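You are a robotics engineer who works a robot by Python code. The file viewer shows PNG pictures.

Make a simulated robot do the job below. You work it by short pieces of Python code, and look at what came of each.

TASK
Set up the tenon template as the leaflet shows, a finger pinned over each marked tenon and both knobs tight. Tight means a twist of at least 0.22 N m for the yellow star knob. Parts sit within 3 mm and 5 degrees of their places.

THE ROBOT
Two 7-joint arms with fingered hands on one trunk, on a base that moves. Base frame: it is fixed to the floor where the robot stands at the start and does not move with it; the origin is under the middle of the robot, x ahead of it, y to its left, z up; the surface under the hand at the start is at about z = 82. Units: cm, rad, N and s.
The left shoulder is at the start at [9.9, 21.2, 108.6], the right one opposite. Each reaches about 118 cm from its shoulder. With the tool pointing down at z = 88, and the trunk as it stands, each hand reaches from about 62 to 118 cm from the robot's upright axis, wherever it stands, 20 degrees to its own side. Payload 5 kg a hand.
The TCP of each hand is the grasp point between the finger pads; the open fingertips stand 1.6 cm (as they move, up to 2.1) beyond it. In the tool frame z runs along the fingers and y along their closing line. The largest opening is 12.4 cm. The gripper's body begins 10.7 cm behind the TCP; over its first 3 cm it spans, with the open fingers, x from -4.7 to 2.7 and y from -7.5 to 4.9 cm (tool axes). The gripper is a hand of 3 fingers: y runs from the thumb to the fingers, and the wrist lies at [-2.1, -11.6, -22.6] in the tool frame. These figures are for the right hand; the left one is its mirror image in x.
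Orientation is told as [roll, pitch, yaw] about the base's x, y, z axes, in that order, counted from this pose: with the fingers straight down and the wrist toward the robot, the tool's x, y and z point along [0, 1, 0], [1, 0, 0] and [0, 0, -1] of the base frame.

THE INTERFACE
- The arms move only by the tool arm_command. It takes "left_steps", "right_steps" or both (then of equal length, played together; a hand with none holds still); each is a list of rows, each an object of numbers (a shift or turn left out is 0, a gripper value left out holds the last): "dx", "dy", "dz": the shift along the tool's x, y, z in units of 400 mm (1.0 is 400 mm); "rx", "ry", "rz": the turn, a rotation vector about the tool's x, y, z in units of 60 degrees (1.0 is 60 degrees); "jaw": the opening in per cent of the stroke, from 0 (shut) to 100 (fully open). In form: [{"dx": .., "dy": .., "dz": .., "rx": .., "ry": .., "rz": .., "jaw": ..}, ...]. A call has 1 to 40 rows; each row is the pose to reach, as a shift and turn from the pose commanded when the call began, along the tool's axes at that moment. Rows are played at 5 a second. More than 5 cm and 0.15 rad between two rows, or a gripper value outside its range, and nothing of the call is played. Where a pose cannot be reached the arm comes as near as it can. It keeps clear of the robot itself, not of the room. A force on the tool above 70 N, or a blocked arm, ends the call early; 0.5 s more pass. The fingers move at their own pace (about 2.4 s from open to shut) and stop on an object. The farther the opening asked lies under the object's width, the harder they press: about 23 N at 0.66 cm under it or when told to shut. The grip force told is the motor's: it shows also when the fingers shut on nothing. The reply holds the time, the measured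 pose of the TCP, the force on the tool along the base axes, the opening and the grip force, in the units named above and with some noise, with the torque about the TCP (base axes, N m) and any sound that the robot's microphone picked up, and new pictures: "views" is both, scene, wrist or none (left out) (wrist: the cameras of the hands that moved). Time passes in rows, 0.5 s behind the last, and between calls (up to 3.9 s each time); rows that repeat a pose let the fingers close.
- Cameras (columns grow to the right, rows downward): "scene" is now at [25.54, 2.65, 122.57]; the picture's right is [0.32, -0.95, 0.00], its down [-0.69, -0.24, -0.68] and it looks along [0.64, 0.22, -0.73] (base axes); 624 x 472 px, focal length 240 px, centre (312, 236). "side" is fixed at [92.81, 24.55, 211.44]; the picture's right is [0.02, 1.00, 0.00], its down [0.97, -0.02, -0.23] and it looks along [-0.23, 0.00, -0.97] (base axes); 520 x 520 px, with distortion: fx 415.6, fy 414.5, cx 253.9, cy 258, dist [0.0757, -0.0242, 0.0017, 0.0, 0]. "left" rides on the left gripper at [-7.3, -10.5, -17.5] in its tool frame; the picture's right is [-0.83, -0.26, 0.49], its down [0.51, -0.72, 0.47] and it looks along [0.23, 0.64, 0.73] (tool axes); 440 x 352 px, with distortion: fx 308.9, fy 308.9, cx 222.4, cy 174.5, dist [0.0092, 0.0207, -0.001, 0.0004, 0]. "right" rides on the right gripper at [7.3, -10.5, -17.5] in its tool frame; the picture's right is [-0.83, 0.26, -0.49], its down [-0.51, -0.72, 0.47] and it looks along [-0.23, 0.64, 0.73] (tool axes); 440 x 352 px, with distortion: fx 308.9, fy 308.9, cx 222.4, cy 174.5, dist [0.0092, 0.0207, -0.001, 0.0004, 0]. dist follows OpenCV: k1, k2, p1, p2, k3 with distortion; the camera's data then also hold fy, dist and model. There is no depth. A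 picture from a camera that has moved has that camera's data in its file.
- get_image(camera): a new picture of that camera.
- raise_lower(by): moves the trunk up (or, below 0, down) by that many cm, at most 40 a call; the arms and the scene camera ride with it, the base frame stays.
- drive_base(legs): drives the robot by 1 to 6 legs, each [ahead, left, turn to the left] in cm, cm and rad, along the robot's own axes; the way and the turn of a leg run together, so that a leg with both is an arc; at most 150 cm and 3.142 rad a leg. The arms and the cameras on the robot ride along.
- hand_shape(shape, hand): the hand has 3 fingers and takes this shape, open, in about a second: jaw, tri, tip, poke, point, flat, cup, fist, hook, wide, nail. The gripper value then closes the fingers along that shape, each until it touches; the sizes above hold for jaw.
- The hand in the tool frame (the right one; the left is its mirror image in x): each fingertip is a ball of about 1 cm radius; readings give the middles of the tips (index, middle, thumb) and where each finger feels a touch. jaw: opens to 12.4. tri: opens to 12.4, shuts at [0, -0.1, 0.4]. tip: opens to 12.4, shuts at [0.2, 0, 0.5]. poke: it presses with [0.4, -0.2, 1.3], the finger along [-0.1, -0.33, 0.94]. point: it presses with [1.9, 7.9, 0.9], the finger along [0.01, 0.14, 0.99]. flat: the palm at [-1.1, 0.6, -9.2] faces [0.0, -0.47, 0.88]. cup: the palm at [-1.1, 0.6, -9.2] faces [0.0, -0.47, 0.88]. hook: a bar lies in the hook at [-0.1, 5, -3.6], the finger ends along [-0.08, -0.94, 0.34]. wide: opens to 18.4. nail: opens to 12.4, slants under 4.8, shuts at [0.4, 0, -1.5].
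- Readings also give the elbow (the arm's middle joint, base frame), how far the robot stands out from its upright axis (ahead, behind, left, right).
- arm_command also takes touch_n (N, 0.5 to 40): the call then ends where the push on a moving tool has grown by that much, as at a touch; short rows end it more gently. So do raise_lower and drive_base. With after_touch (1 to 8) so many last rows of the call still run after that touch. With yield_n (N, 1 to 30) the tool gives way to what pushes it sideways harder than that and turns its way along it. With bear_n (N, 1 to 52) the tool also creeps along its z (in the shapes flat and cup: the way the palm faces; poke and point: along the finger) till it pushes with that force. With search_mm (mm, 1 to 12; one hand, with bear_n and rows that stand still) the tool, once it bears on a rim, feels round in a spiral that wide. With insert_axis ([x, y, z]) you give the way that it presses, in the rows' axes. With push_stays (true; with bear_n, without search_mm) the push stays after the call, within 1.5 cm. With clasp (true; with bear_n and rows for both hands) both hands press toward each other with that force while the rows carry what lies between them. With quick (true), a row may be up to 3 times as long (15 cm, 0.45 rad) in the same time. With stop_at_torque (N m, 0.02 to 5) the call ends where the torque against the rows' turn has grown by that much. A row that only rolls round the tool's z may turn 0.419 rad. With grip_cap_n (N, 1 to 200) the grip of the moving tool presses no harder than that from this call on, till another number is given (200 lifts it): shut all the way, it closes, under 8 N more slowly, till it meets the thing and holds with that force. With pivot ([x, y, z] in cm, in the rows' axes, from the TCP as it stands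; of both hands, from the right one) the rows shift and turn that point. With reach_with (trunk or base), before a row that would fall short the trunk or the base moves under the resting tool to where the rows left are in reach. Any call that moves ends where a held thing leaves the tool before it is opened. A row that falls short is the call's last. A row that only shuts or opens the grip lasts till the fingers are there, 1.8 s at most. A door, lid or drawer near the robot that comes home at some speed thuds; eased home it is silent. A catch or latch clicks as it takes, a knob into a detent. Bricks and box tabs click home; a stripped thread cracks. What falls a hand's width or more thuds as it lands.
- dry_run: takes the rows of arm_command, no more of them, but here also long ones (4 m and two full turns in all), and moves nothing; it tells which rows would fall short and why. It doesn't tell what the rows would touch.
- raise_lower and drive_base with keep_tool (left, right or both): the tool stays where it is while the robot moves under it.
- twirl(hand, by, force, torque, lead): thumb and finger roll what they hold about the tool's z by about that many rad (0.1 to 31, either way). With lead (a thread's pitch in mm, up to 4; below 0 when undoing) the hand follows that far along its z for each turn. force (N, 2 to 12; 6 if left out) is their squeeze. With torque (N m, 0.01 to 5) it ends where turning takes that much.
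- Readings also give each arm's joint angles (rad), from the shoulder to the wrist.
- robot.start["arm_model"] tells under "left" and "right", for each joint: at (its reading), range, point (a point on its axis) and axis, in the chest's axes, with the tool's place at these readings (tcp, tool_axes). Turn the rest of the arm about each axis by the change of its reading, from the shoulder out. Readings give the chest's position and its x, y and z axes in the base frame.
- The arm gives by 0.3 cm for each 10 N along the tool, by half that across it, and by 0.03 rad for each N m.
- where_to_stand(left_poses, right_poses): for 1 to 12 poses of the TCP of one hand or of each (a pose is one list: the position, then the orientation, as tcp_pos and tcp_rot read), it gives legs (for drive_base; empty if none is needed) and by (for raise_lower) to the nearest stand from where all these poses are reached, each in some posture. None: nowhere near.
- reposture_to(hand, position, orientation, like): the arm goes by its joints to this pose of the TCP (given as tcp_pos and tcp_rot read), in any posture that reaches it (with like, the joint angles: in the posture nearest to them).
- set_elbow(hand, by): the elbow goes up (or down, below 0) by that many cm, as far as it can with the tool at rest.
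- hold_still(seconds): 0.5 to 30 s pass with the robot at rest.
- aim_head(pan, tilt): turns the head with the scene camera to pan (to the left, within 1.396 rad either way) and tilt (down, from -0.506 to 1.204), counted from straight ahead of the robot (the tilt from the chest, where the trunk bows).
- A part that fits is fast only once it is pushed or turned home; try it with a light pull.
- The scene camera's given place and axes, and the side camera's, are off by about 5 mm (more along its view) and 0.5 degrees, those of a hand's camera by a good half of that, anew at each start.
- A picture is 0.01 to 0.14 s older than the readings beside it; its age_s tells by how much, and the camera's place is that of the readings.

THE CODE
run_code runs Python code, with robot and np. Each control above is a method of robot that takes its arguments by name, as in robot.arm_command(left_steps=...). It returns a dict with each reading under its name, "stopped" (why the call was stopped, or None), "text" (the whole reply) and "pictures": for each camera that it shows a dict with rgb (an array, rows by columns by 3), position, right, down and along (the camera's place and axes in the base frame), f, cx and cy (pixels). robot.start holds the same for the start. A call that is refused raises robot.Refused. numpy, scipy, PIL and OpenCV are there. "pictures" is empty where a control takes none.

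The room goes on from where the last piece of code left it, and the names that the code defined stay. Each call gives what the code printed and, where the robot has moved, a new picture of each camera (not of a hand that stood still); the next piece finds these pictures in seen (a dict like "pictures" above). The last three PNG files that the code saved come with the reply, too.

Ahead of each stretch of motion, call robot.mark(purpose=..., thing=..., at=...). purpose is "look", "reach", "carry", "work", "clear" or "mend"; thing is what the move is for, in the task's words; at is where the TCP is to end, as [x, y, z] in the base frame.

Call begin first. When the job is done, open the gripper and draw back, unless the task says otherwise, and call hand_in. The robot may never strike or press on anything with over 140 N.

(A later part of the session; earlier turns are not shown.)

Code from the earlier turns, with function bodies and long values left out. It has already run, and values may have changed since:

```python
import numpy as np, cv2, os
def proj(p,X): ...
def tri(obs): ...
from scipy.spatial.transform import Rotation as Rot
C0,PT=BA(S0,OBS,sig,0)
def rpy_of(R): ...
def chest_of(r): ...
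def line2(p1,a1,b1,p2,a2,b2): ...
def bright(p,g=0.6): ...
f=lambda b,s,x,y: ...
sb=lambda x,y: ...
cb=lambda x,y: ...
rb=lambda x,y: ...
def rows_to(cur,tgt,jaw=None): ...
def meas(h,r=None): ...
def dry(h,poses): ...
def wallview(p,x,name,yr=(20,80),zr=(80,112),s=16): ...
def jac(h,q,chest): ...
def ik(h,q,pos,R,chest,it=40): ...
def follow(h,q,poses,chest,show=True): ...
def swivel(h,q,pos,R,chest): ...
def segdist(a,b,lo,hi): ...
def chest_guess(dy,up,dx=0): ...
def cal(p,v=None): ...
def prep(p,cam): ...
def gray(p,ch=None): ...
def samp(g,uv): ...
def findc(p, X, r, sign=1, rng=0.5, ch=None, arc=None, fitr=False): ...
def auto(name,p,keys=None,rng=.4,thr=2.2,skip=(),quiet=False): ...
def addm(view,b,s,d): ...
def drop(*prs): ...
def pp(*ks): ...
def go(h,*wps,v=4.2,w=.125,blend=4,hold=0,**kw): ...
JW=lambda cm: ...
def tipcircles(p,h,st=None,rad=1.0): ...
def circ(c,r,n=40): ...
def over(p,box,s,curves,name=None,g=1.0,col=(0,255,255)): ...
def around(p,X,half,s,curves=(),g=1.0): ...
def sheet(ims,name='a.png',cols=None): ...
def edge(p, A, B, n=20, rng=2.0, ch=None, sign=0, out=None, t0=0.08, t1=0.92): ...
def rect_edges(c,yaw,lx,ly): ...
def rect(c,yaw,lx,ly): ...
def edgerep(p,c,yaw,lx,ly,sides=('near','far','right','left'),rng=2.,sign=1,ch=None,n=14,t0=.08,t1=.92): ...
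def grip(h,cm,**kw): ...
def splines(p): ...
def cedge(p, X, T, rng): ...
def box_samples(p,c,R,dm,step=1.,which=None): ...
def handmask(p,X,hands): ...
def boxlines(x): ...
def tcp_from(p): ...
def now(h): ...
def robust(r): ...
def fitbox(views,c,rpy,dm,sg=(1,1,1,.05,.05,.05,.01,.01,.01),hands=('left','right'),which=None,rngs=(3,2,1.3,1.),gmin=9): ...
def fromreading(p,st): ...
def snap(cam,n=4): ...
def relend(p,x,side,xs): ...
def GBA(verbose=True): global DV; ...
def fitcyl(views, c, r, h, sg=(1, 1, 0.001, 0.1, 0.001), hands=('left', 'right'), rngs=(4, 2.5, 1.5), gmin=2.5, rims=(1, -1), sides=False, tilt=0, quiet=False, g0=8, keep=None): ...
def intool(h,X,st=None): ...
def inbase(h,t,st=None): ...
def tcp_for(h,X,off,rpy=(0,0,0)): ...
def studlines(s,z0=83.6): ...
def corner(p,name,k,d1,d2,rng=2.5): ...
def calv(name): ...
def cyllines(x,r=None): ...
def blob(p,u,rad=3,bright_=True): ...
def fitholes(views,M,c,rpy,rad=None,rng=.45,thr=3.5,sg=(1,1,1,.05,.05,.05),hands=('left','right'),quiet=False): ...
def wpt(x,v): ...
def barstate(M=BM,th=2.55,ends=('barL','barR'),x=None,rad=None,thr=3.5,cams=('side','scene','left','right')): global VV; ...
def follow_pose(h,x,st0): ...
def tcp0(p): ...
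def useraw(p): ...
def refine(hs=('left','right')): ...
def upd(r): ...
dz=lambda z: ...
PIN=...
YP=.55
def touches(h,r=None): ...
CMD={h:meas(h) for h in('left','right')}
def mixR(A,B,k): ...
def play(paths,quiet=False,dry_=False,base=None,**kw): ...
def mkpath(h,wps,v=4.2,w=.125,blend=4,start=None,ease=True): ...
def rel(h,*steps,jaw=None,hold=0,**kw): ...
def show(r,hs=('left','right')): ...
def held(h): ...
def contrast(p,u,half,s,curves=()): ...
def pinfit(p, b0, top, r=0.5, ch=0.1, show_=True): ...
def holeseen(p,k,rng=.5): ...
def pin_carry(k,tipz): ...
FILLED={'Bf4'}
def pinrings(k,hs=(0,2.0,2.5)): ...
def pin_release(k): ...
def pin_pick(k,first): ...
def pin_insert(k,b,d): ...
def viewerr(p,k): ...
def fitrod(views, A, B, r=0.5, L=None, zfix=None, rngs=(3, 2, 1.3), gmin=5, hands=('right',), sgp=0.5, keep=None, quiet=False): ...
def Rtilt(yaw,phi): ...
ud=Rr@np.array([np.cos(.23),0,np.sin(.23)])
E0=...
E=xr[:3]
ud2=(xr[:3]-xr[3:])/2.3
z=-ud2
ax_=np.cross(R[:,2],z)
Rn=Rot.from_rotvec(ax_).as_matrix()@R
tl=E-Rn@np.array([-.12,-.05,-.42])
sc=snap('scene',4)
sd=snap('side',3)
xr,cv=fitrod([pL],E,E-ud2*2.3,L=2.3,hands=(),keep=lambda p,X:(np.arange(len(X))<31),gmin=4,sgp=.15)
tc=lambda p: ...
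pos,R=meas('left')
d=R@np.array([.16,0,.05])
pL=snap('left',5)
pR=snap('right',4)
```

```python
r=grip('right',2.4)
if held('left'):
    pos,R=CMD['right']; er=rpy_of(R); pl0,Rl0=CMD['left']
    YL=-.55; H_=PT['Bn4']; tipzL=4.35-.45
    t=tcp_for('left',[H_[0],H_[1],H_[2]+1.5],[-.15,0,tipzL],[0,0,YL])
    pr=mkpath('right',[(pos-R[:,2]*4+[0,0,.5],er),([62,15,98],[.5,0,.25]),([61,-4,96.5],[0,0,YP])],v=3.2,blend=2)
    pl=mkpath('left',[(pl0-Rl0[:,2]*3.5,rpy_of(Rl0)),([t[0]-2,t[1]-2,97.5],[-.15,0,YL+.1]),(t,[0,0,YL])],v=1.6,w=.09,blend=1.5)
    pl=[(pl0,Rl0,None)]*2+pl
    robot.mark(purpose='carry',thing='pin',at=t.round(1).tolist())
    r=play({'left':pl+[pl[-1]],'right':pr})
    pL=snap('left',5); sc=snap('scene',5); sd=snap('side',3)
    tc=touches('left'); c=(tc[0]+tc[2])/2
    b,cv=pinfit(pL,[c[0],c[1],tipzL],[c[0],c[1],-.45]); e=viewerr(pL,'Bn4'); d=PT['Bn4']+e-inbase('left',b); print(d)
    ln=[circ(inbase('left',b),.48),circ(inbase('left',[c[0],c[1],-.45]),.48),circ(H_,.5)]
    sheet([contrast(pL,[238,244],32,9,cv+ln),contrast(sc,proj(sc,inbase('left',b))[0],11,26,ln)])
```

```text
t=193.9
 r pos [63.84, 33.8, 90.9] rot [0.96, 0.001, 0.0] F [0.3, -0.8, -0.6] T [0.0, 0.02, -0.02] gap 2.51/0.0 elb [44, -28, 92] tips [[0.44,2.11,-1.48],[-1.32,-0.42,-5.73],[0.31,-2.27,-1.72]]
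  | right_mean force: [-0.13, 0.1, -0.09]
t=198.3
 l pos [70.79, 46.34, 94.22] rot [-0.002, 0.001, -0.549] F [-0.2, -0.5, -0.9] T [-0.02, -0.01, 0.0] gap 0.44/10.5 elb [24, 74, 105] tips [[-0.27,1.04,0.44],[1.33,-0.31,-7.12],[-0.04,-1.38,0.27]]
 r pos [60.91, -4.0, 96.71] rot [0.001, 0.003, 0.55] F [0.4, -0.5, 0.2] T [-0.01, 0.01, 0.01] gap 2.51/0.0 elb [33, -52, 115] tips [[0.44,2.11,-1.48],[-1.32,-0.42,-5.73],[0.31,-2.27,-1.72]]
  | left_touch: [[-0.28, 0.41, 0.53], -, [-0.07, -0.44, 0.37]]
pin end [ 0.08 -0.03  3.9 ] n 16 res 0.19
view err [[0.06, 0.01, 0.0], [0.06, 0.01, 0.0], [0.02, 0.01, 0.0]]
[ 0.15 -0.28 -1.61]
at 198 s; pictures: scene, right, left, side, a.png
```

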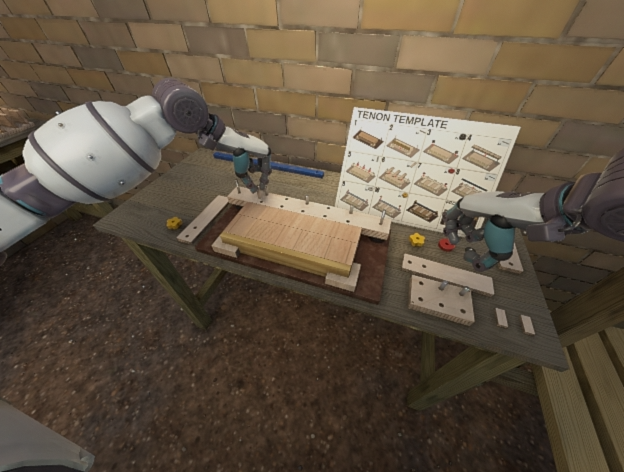

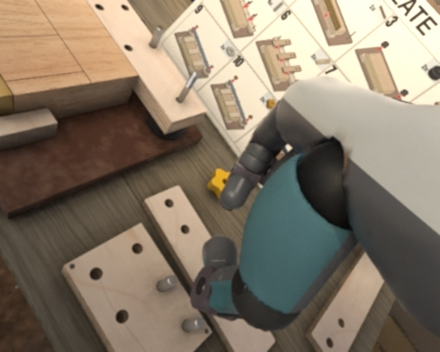

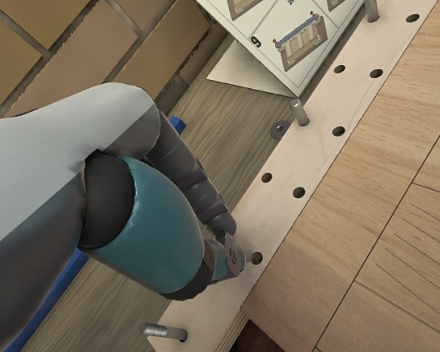

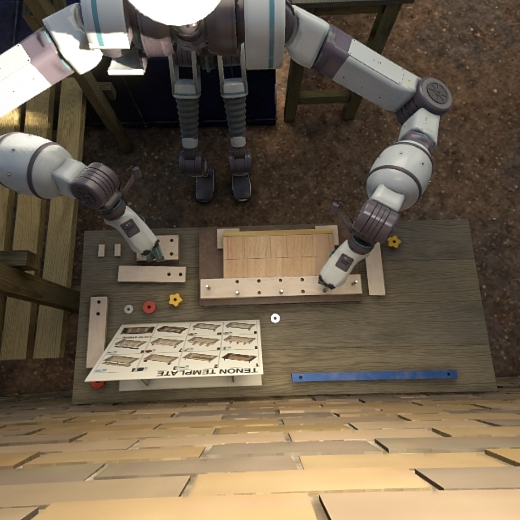

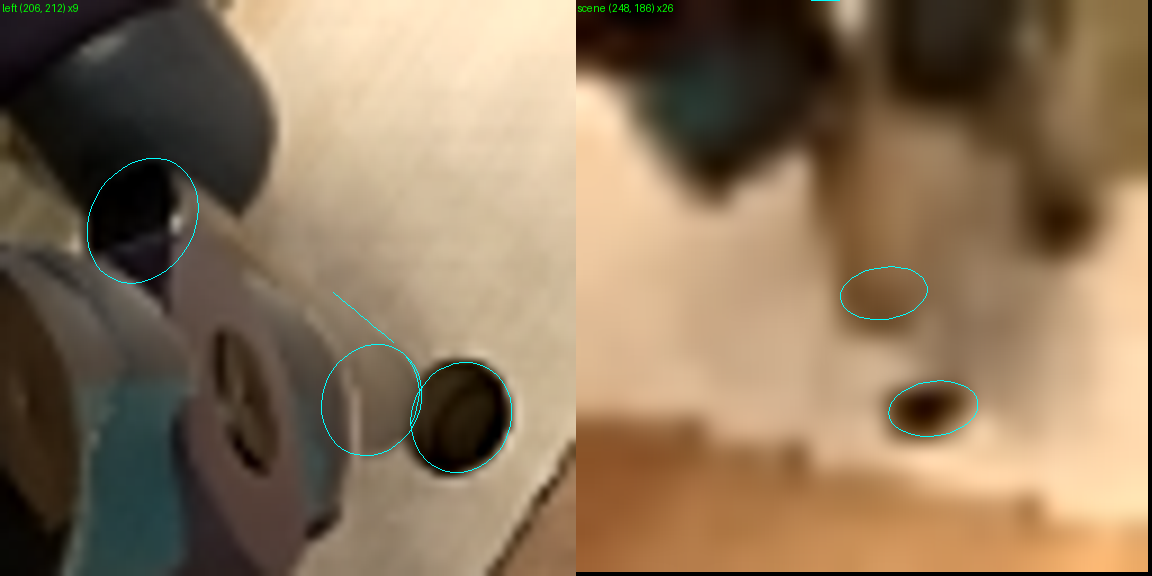

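```python
def pin_align(h,b,c,d,clear=.35):
    pos,R=meas(h); ax=R@(b-c); ax/=np.linalg.norm(ax); w=np.cross(ax,[0,0,-1.]); w=w if np.linalg.norm(w)>.02 else w*0
    D=Rot.from_rotvec(w).as_matrix(); s=d+[0,0,clear]+R@b-D@R@b
    return rel(h,np.r_[s*[.6,.6,.4],w*.6],np.r_[s*[1,1,.8],w],np.r_[s,w],hold=1)
def pin_look(h,k,b,c):
    p=snap(h,5); b,cv=pinfit(p,b,c+(c-b)*.26); e=viewerr(p,k); d=PT[k]+e-inbase(h,b); print('to go',d)
    sc=snap('scene',4); ln=[circ(inbase(h,b)-e,.48),circ(PT[k],.5)]
    sheet([contrast(p,[238 if h=='left' else 204,244],28,9,cv+[circ(PT[k]+e,.5)]),contrast(sc,proj(sc,PT[k])[0]-[0,2],10,25,ln)])
    return b,d
r=pin_align('left',b,c,d)
b,d=pin_look('left','Bn4',b,c)
```

```text
t=199.2
 l pos [71.18, 46.17, 92.91] rot [-0.071, -0.005, -0.549] F [-0.1, 0.0, 0.2] T [-0.01, 0.03, 0.01] gap 0.44/11.2 elb [24, 74, 104] tips [[-0.27,1.04,0.44],[1.33,-0.31,-7.12],[-0.04,-1.38,0.27]]
  | left_touch: [[-0.37, 0.44, 0.49], -, [-0.12, -0.47, 0.52]]
pin end [-0.08 -0.37  3.9 ] n 19 res 0.20
view err [[0.08, -0.09, 0.0], [0.09, -0.1, 0.0]]
to go [ 0.28 -0.01 -0.32]
at 199 s; pictures: scene, left, side, a.png
```

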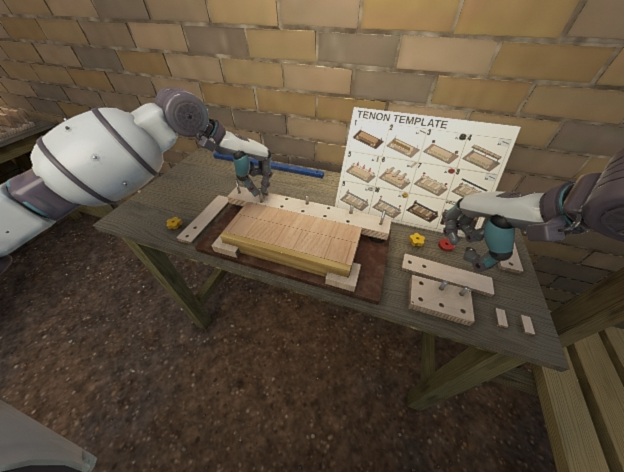

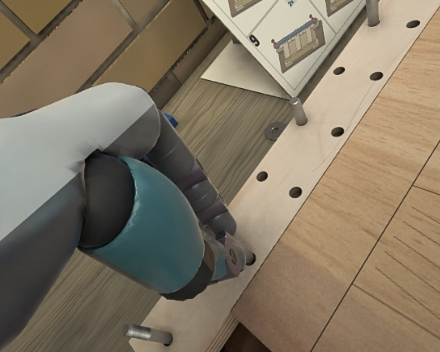

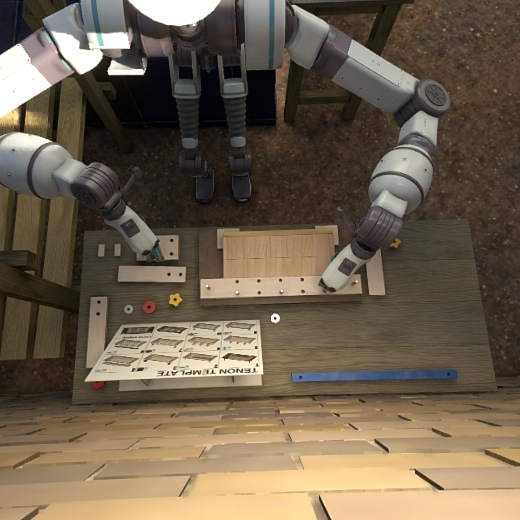

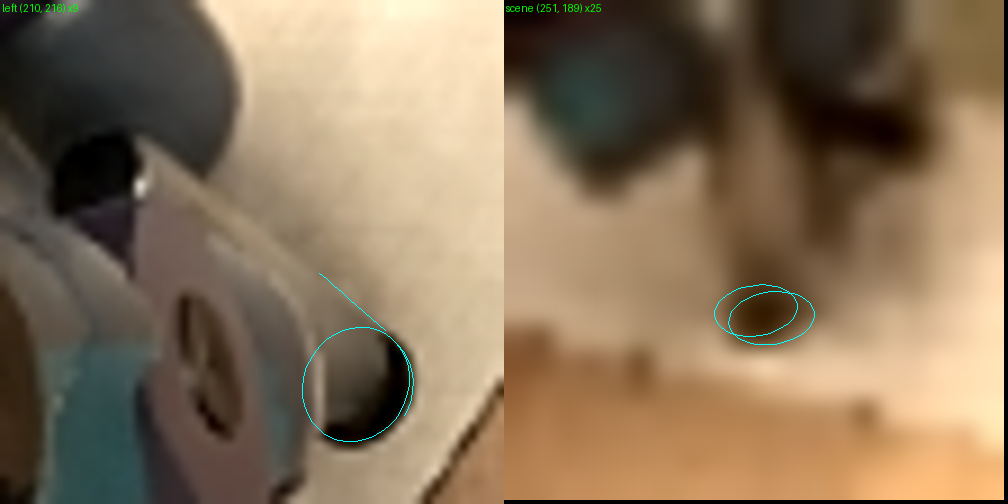

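```python
b=np.array([.08,-.03,3.9])
def pin_down(h,k,b,d,touch=3):
    H_=PT[k]; robot.mark(purpose='work',thing='pin',at=[float(H_[0]),float(H_[1]),float(H_[2]-1.6+b[2])])
    a=np.array([d[0],d[1],0]); z0=-d[2]; pre=[z0*.2] if z0>.2 else [0]
    r=rel(h,*[a+[0,0,-z] for z in np.r_[pre,z0-.05,z0+.15,z0+.35,z0+.6,z0+.9,z0+1.2,z0+1.45]],touch_n=touch)
    dep=H_[2]-inbase(h,b)[2]; print('depth %.2f'%dep,'held',held(h)); return dep
dep=pin_down('left','Bn4',b,np.array([-.08,.03,-.32]))
p=snap('left',4); sc=snap('scene',4); sheet([contrast(p,[238,244],28,9),contrast(sc,proj(sc,PT['Bn4'])[0]-[0,2],10,25)])
```

```text
t=201.7 STOP: stopped in row 8 (left hand): the force on the tool changed by as much
 l pos [71.08, 46.26, 91.24] rot [-0.072, -0.006, -0.548] F [0.4, 0.3, 0.2] T [0.02, 0.01, 0.03] gap 0.4/10.5 elb [24, 74, 104] tips [[-0.27,1.04,0.44],[1.33,-0.31,-7.12],[-0.04,-1.38,0.27]]
  | left_touch: [[-0.35, 0.43, 0.47], -, [-0.09, -0.62, 0.38]]
depth 1.36 held True
at 202 s; pictures: scene, left, side, a.png
```

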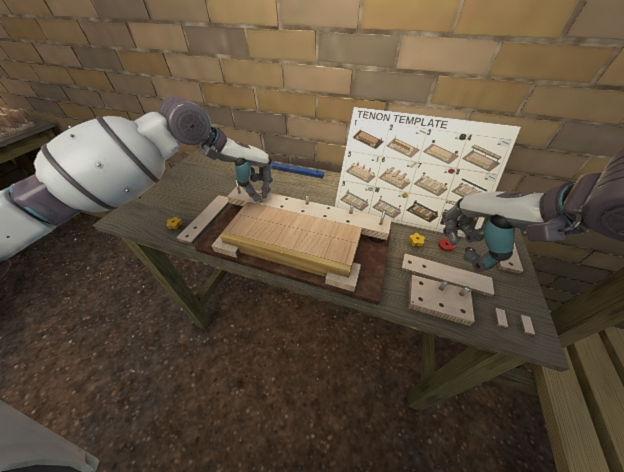

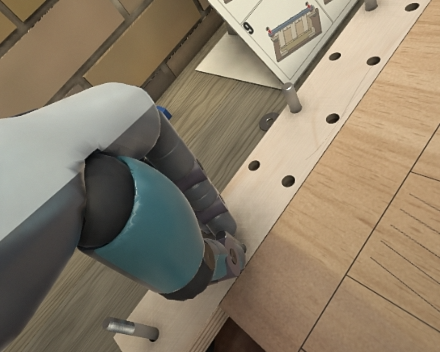

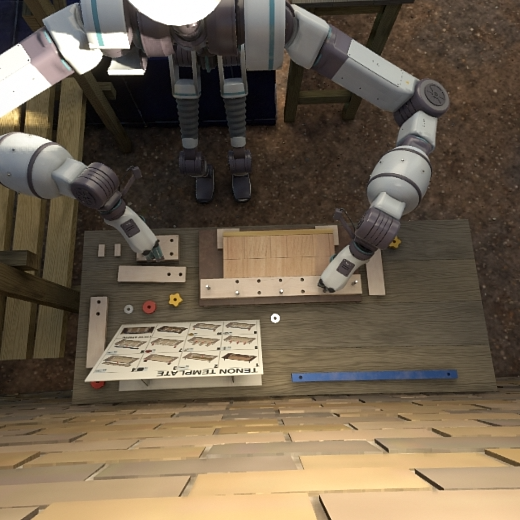

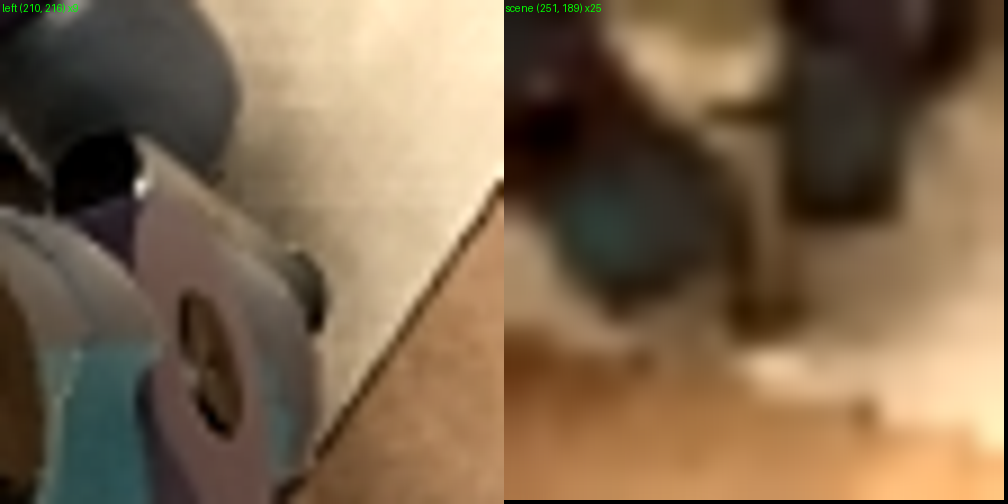

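```python
FILLED.add('Bn4'); pos,R=CMD['left']
robot.mark(purpose='clear',thing='pin',at=[62.5,66,97])
r=play({'left':[(pos,R,JW(1.9))]},quiet=True)
r=go('left',([pos[0],pos[1],97.5],[0,0,YL]),([64,60,98],[0,0,-1.0]),([62.5,66,97],[0,0,-1.2]),blend=3)
robot.mark(purpose='reach',thing='pin',at=[60.8,-5.0,86.4])
r=upd(robot.hand_shape(shape='tip',hand='right'))
def pin_pick(k,first):
    t=tcp_for('right',list(PIN[k])+[86.4],[.18,0,0],[0,0,YP])
    robot.mark(purpose='reach',thing='pin',at=t.round(1).tolist())
    r=go('right',*first,([t[0],t[1],93.5],[0,0,YP],JW(2.0)),([t[0],t[1],89.2],[0,0,YP]),quiet=True,v=4.2 if first else .9)
    p=snap('right',5); xx=fitcyl([p],list(PIN[k])+[86.85],.48,2.65,sg=(.2,.2,.001,.001,.001),hands=(),sides=True,rngs=(2.5,1.5),keep=lambda p,X:proj(p,X)[:,0]<196)
    im=around(p,xx[:3],25,10,[circ(xx[:3],.48),circ(xx[:3]-[0,0,2.65],.48)],g=.7)
    e=np.r_[xx[:2]-inbase('right',[.2,0,0])[:2],t[2]-(meas('right')[0][2]+CMD['right'][0][2])/2]; print('corr',e); e[:2]=np.clip(e[:2],-.35,.35)*.85
    r=rel('right',[e[0],e[1],e[2]*.3],[e[0],e[1],e[2]*.7],e,quiet=True)
    if any(t_ is not None for t_ in touches('right')): show(r,('right',))
    r=grip('right',0,grip_cap_n=11)
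    return meas('right')[0][2]-82.6,im
def pin_carry(k,tipz):
    p0,_=CMD['right']; H_=PT[k]
    robot.mark(purpose='carry',thing='pin',at=[float(H_[0]),float(H_[1]),90.9])
    r=rel('right',(0,0,.5),(0,0,1.3),(0,0,2.4),quiet=True)
    if not held('right'): show(r,('right',)); return None
    tc=touches('right'); c=(tc[0]+tc[2])/2
    t=tcp_for('right',[H_[0],H_[1],H_[2]+1.6],[c[0],0,tipz],[0,0,YP])
    r=go('right',([p0[0],p0[1],97],[0,0,YP]),([(p0[0]+t[0])/2,max(10,(p0[1]+t[1])/2),99.5],[0,0,YP]),([t[0],t[1],98],[0,0,YP]),(t,[0,0,YP]),blend=3,hold=1)
    if not held('right'): return None
    tc=touches('right'); c=(tc[0]+tc[2])/2
    p=snap('right',6); b,cv=pinfit(p,[c[0],c[1],tipz],[c[0],c[1],tipz-4.35]); e=viewerr(p,k); d=H_+e-inbase('right',b); print('to go',d,'pinch',c)
    return b,c,d,contrast(p,[204,242],28,9,cv+[circ(H_+e,.5)])
tipz,im0=pin_pick('pf1',[])
o=pin_carry('Bn2',tipz)
if o: b,c,d,im=o; sheet([im0,im])
```

```text
t=205.6
 l pos [62.38, 66.23, 97.17] rot [0.004, -0.008, -1.202] F [0.7, 0.2, 0.1] T [0.0, 0.0, -0.01] gap 1.78/0.1 elb [16, 78, 112] tips [[-0.17,1.88,0.48],[1.34,-0.37,-5.71],[-0.01,-2.04,0.42]]
cyl [60.44 -4.95 86.85] r 0.480 h 2.65 tilt [0.0, 0.0] [(42, 0.16)]
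corr [-0.29 -0.08 -2.82]
t=212.0
 r pos [60.75, -5.17, 86.4] rot [0.002, 0.005, 0.55] F [0.3, 1.3, -0.3] T [0.01, 0.0, 0.0] gap 0.5/10.8 elb [31, -52, 111] tips [[0.34,0.95,0.48],[-1.33,-0.39,-6.38],[-0.09,-1.52,0.32]]
  | right_mean force: [0.14, 0.19, 0.18] | right_touch: [[0.16, 0.32, 0.51], -, [0.01, -0.68, 0.3]]
t=216.4
 r pos [70.77, 32.93, 94.01] rot [0.001, 0.002, 0.55] F [0.1, -0.2, -1.5] T [0.01, 0.02, -0.01] gap 0.51/11.6 elb [55, -18, 113] tips [[0.34,0.95,0.48],[-1.39,-0.25,-7.07],[0.05,-1.49,0.28]]
  | right_touch: [[0.27, 0.24, 0.52], -, [0.05, -0.56, 0.33]]
pin end [ 0.19 -0.18  3.8 ] n 19 res 0.14
view err [[-0.15, 0.08, 0.0], [-0.17, 0.07, 0.0], [-0.15, 0.05, 0.0], [-0.17, 0.05, 0.0]]
to go [ 0.27  0.18 -1.51] pinch [ 0.16 -0.16  0.43]
at 216 s; pictures: scene, right, left, side, a.png
```

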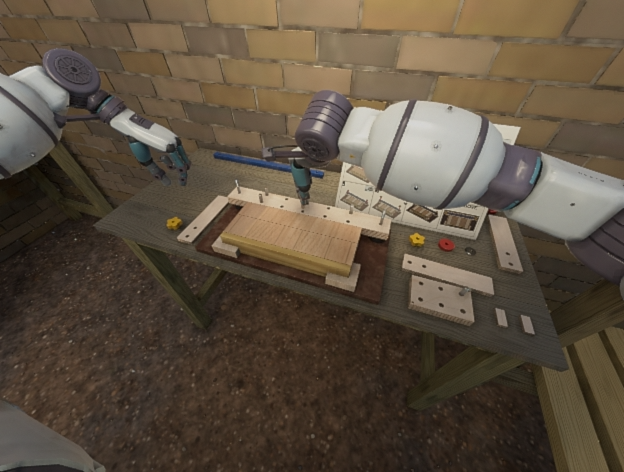

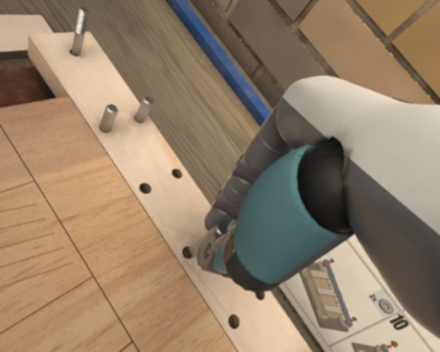

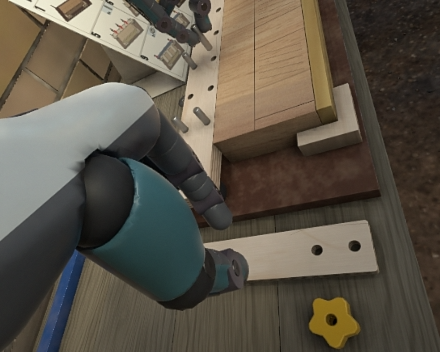

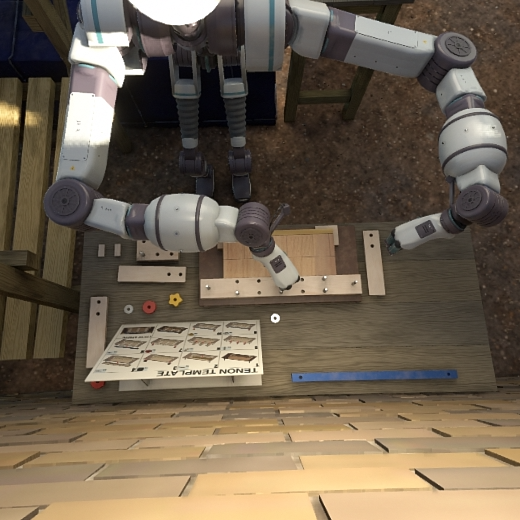

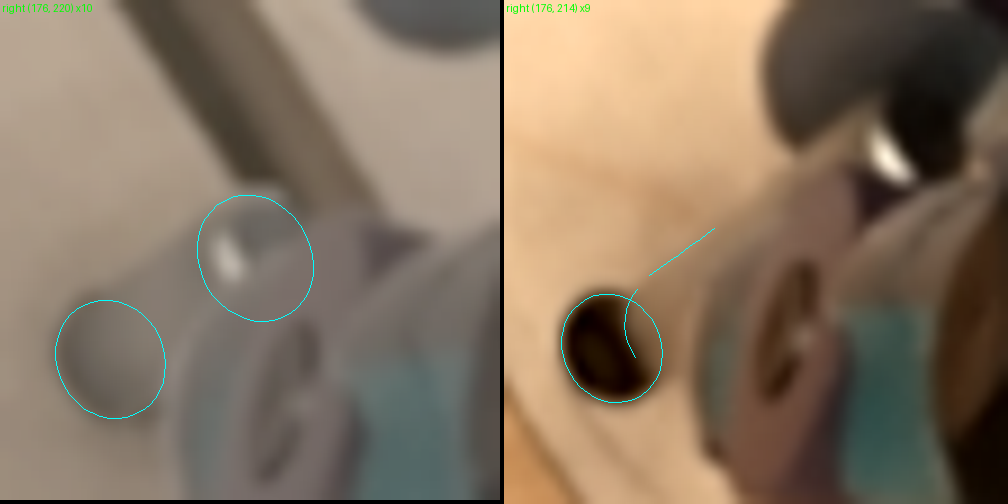

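```python
import inspect
robot.mark(purpose='carry',thing='pin',at=[71.05,33.1,92.9])
d2=d*np.array([.7,.7,1])
r=pin_align('right',b,c,d2)
p=snap('right',6); e=viewerr(p,'Bn2'); d=PT['Bn2']+e-inbase('right',b); print('to go',d)
tc=touches('right'); print(tc)
pos,R=meas('right')
im=contrast(p,[204,242],28,14,[circ(PT['Bn2']+e,.5),circ(inbase('right',b),.45)])
import PIL.Image as I
(im if isinstance(im,I.Image) else I.fromarray(im)).save('a.png')
```

```text
t=217.3
 r pos [71.1, 33.05, 92.92] rot [0.002, 0.002, 0.55] F [-0.3, 0.2, -0.5] T [0.02, 0.05, 0.01] gap 0.51/10.3 elb [55, -18, 112] tips [[0.34,0.95,0.48],[-1.39,-0.25,-7.07],[0.05,-1.49,0.28]]
  | right_touch: [[0.32, 0.23, 0.46], -, [0.11, -0.57, 0.25]]
view err [[-0.04, 0.06, 0.0], [-0.06, 0.06, 0.0], [-0.03, 0.06, 0.0], [-0.04, 0.06, 0.0]]
to go [ 0.06  0.06 -0.42]
[array([0.32, 0.23, 0.46]), None, array([ 0.11, -0.57,  0.25])]
at 217 s; pictures: scene, right, side, a.png
```

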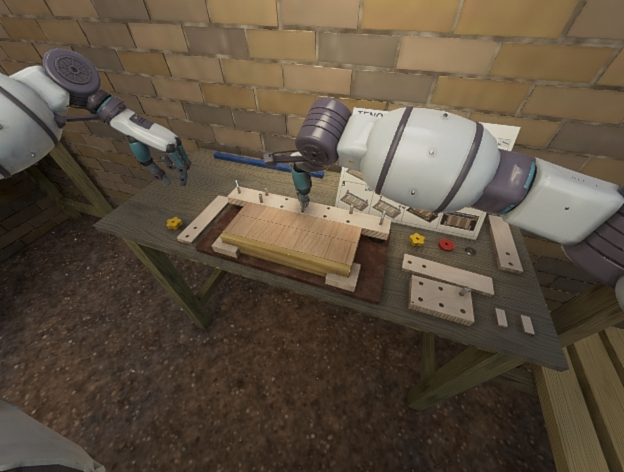

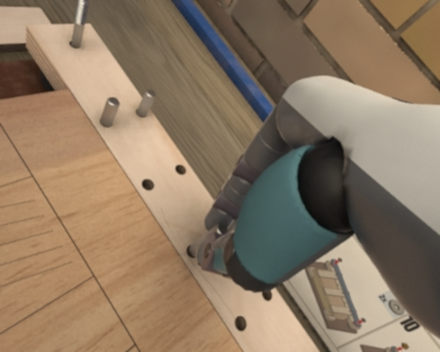

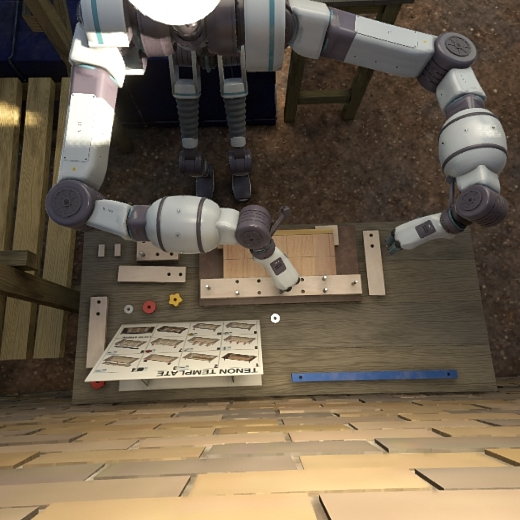

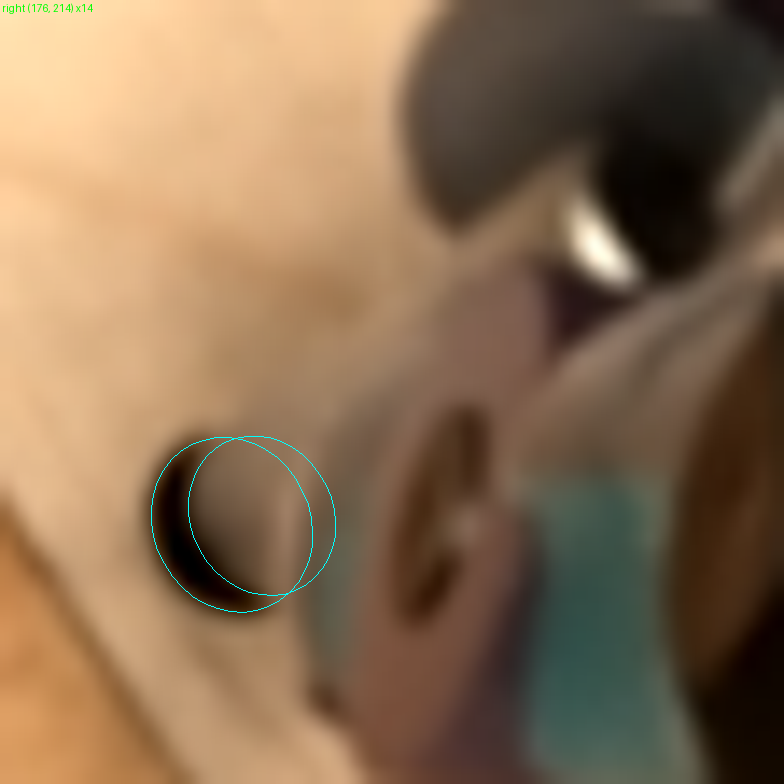

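```python
dep=pin_down('right','Bn2',b,d*np.array([.7,.7,1]))
p=snap('right',4)
im=contrast(p,[204,242],28,14,[circ(PT['Bn2']+e,.5)])
(im if isinstance(im,I.Image) else I.fromarray(im)).save('a.png')
```

```text
t=219.2
 r pos [71.09, 33.17, 91.06] rot [0.0, 0.003, 0.549] F [0.0, -0.9, 0.2] T [-0.03, 0.0, 0.02] gap 0.51/11.0 elb [55, -18, 111] tips [[0.34,0.95,0.48],[-1.39,-0.25,-7.07],[0.05,-1.49,0.28]]
  | right_touch: [[0.35, 0.28, 0.46], -, [0.09, -0.63, 0.35]]
depth 1.44 held True
at 219 s; pictures: scene, right, side, a.png
```

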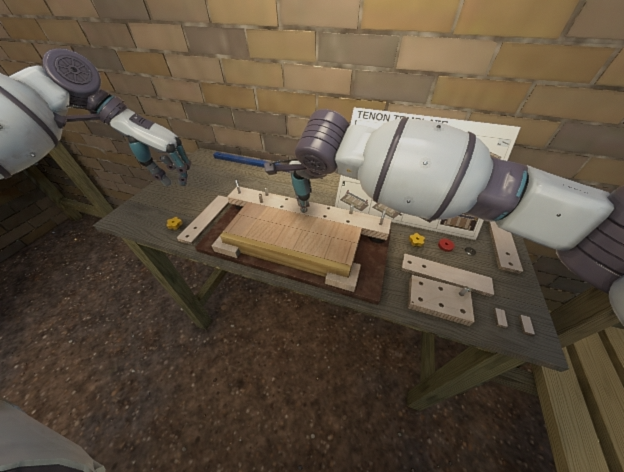

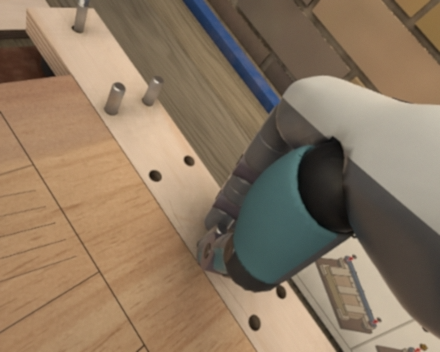

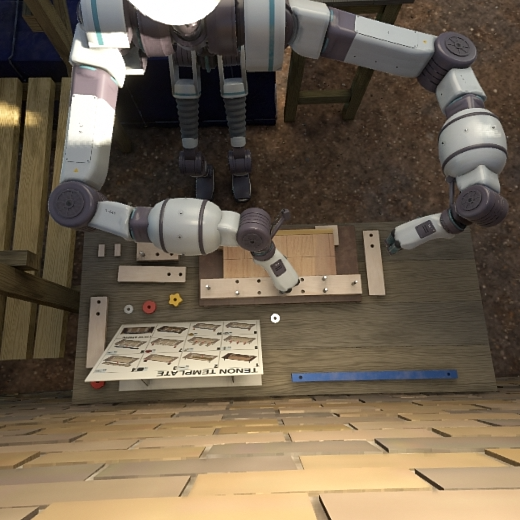

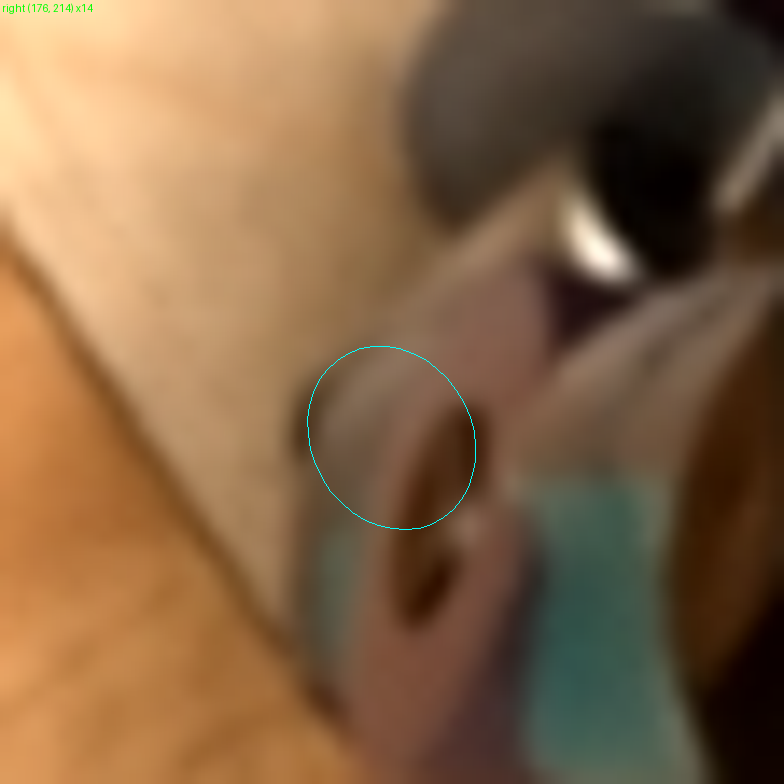

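```python
first=pin_release('Bn2')
first=first+[([66,12,98],[0,0,YP]),([62,-6,97],[0,0,YP])]
tipz,im0=pin_pick('pf2',first)
print(tipz)
(im0 if isinstance(im0,I.Image) else I.fromarray(im0)).save('a.png')
```

```text
cyl [60.46 -9.31 86.85] r 0.480 h 2.65 tilt [-0.0, 0.0] [(36, 0.11)]
corr [-0.31  0.12 -2.65]
t=226.7
 r pos [60.55, -9.39, 86.38] rot [-0.0, -0.002, 0.55] F [0.7, 1.3, 0.1] T [0.04, -0.04, 0.04] gap 0.57/10.4 elb [27, -54, 112] tips [[0.38,0.99,0.43],[-1.26,-0.45,-6.39],[0.06,-1.37,0.3]]
  | right_mean force: [0.19, 0.25, 0.34] | right_touch: [[0.06, 0.32, 0.5], -, [-0.03, -0.58, 0.29]]
3.781000000000006
at 227 s; pictures: scene, right, side, a.png
```

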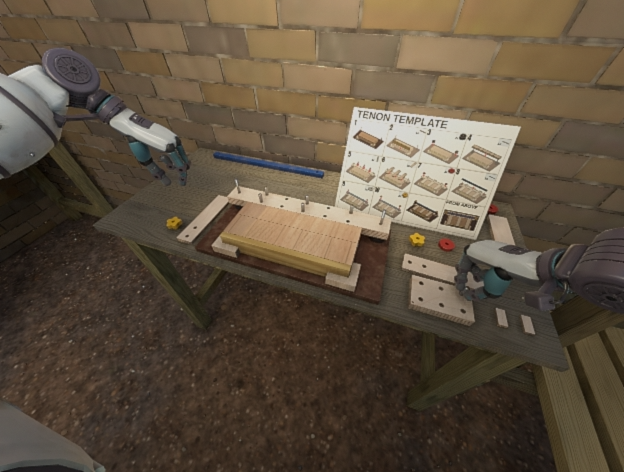

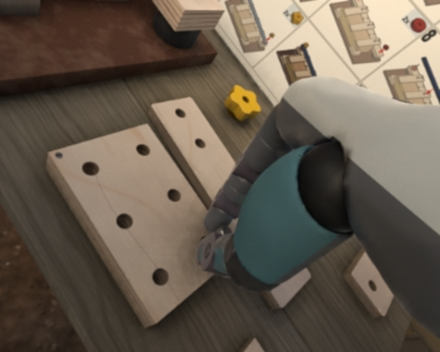

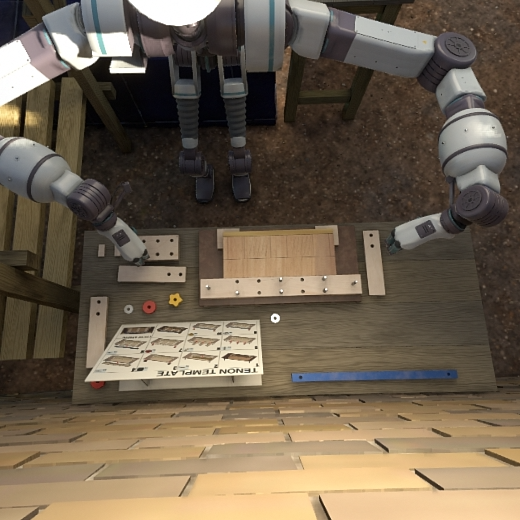

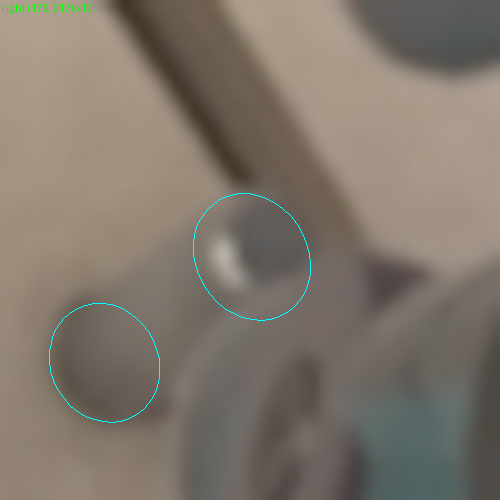

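```python
out=pin_carry('Bn0',tipz)
if out:
    b,c,d,im=out; print(b,c,d)
    (im if isinstance(im,I.Image) else I.fromarray(im)).save('a.png')
```

```text
t=230.9
 r pos [70.89, 20.11, 94.08] rot [-0.0, -0.002, 0.549] F [-1.2, -0.5, 0.2] T [0.02, 0.02, -0.02] gap 0.57/10.6 elb [51, -31, 112] tips [[0.3,0.94,0.54],[-1.33,-0.26,-7.12],[0.06,-1.37,0.3]]
  | right_touch: [[0.04, 0.31, 0.48], -, [0.02, -0.54, 0.35]]
pin end [-0.08 -0.2   3.78] n 16 res 0.16
view err [[-0.12, 0.05, 0.0], [-0.1, 0.03, 0.0], [-0.11, 0.05, 0.0]]
to go [ 0.12  0.21 -1.6 ] pinch [ 0.03 -0.12  0.41]
[-0.08 -0.2   3.78] [ 0.03 -0.12  0.41] [ 0.12  0.21 -1.6 ]
at 231 s; pictures: scene, right, side, a.png
```

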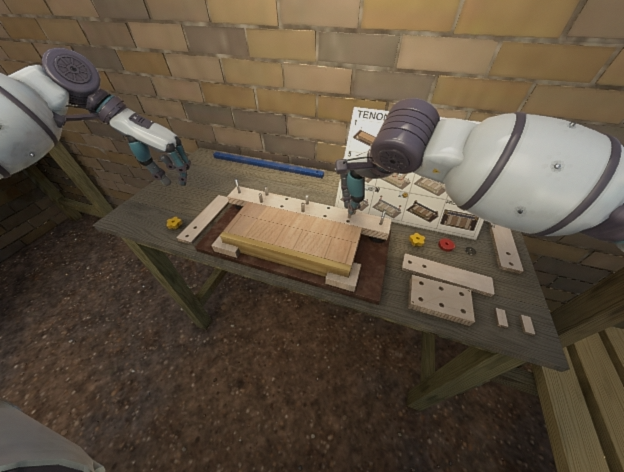

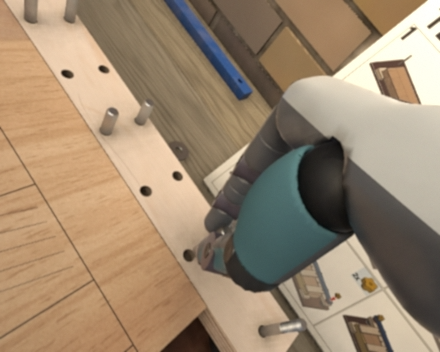

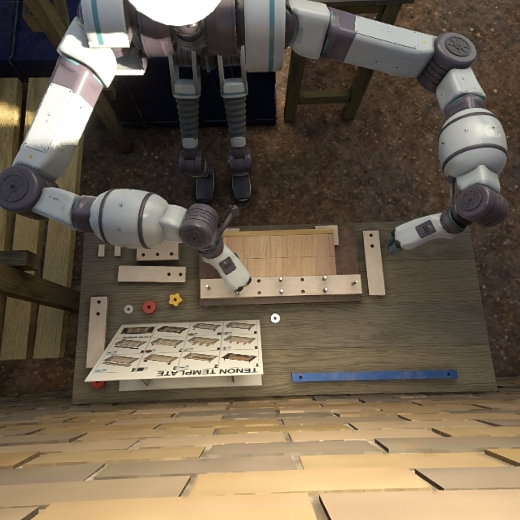

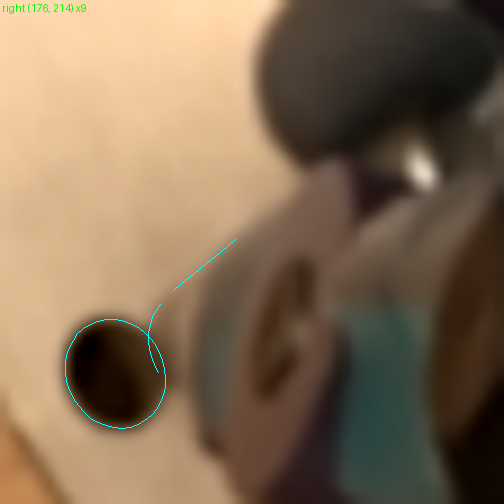

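```python
robot.mark(purpose='carry',thing='pin',at=[71.0,20.2,92.9])
r=pin_align('right',b,c,d*np.array([.7,.7,1]))
p=snap('right',6); e=viewerr(p,'Bn0'); d=PT['Bn0']+e-inbase('right',b); print('to go',d)
im=contrast(p,[204,242],28,14,[circ(PT['Bn0']+e,.5),circ(inbase('right',b),.45)])
(im if isinstance(im,I.Image) else I.fromarray(im)).save('a.png')
```

```text
t=231.8
 r pos [71.12, 20.16, 92.91] rot [0.034, -0.023, 0.549] F [0.1, -0.2, -0.3] T [0.04, -0.01, 0.03] gap 0.57/11.4 elb [51, -31, 111] tips [[0.3,0.94,0.54],[-1.33,-0.26,-7.12],[0.06,-1.37,0.3]]
  | right_touch: [[0.14, 0.35, 0.52], -, [0.03, -0.64, 0.32]]
view err [[-0.1, 0.15, 0.0], [-0.11, 0.15, 0.0]]
to go [-0.11  0.11 -0.43]
at 232 s; pictures: scene, right, side, a.png
```

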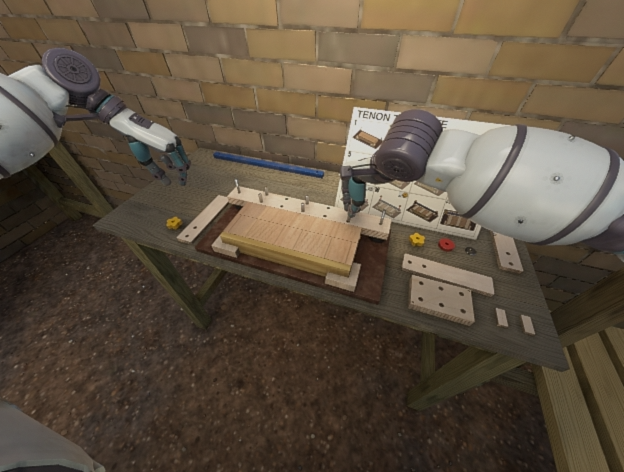

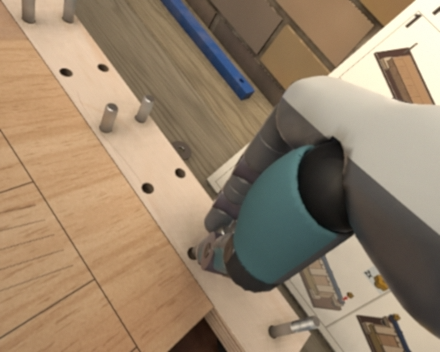

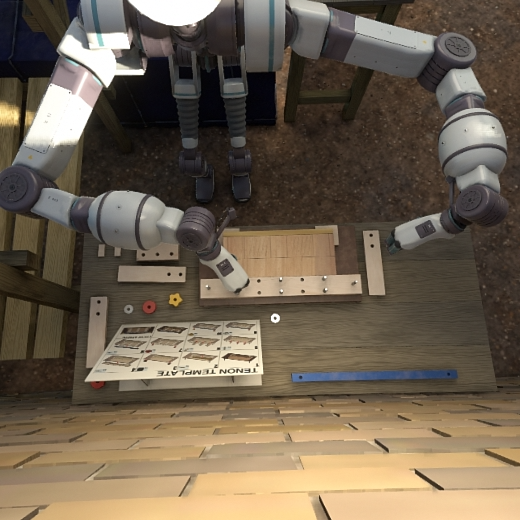

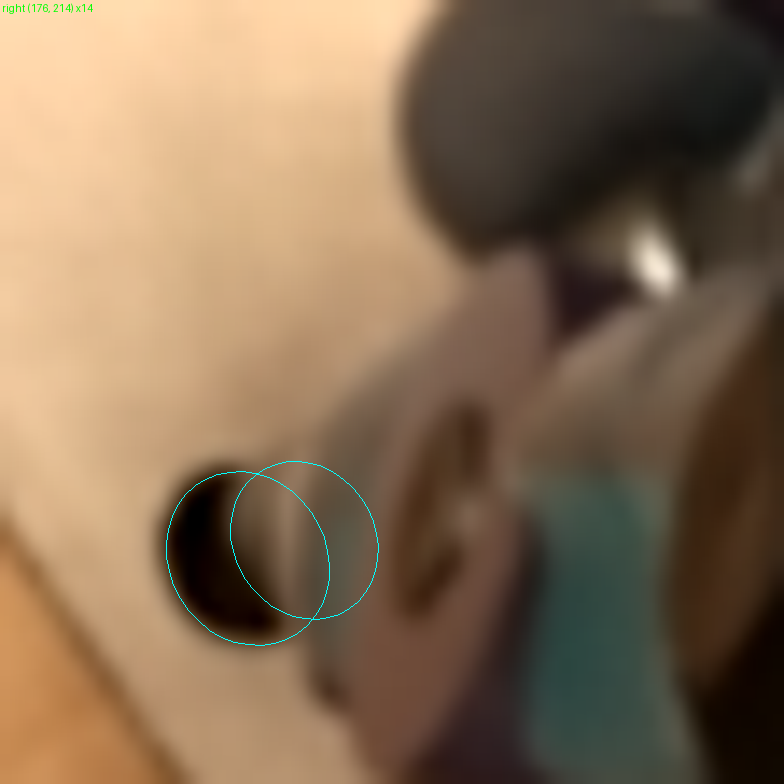

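```python
dep=pin_down('right','Bn0',b,d*np.array([.85,.85,1]))
p=snap('right',4)
im=contrast(p,[204,242],28,14,[circ(PT['Bn0']+e,.5)])
(im if isinstance(im,I.Image) else I.fromarray(im)).save('a.png')
```

```text
t=233.7
 r pos [71.07, 20.19, 91.1] rot [0.036, -0.024, 0.55] F [0.0, 1.1, 1.0] T [0.02, 0.0, 0.03] gap 0.58/10.9 elb [50, -31, 110] tips [[0.3,0.94,0.54],[-1.33,-0.26,-7.12],[0.06,-1.37,0.3]]
  | right_touch: [[0.14, 0.23, 0.48], -, [-0.02, -0.57, 0.28]]
depth 1.39 held True
at 234 s; pictures: scene, right, side, a.png
```

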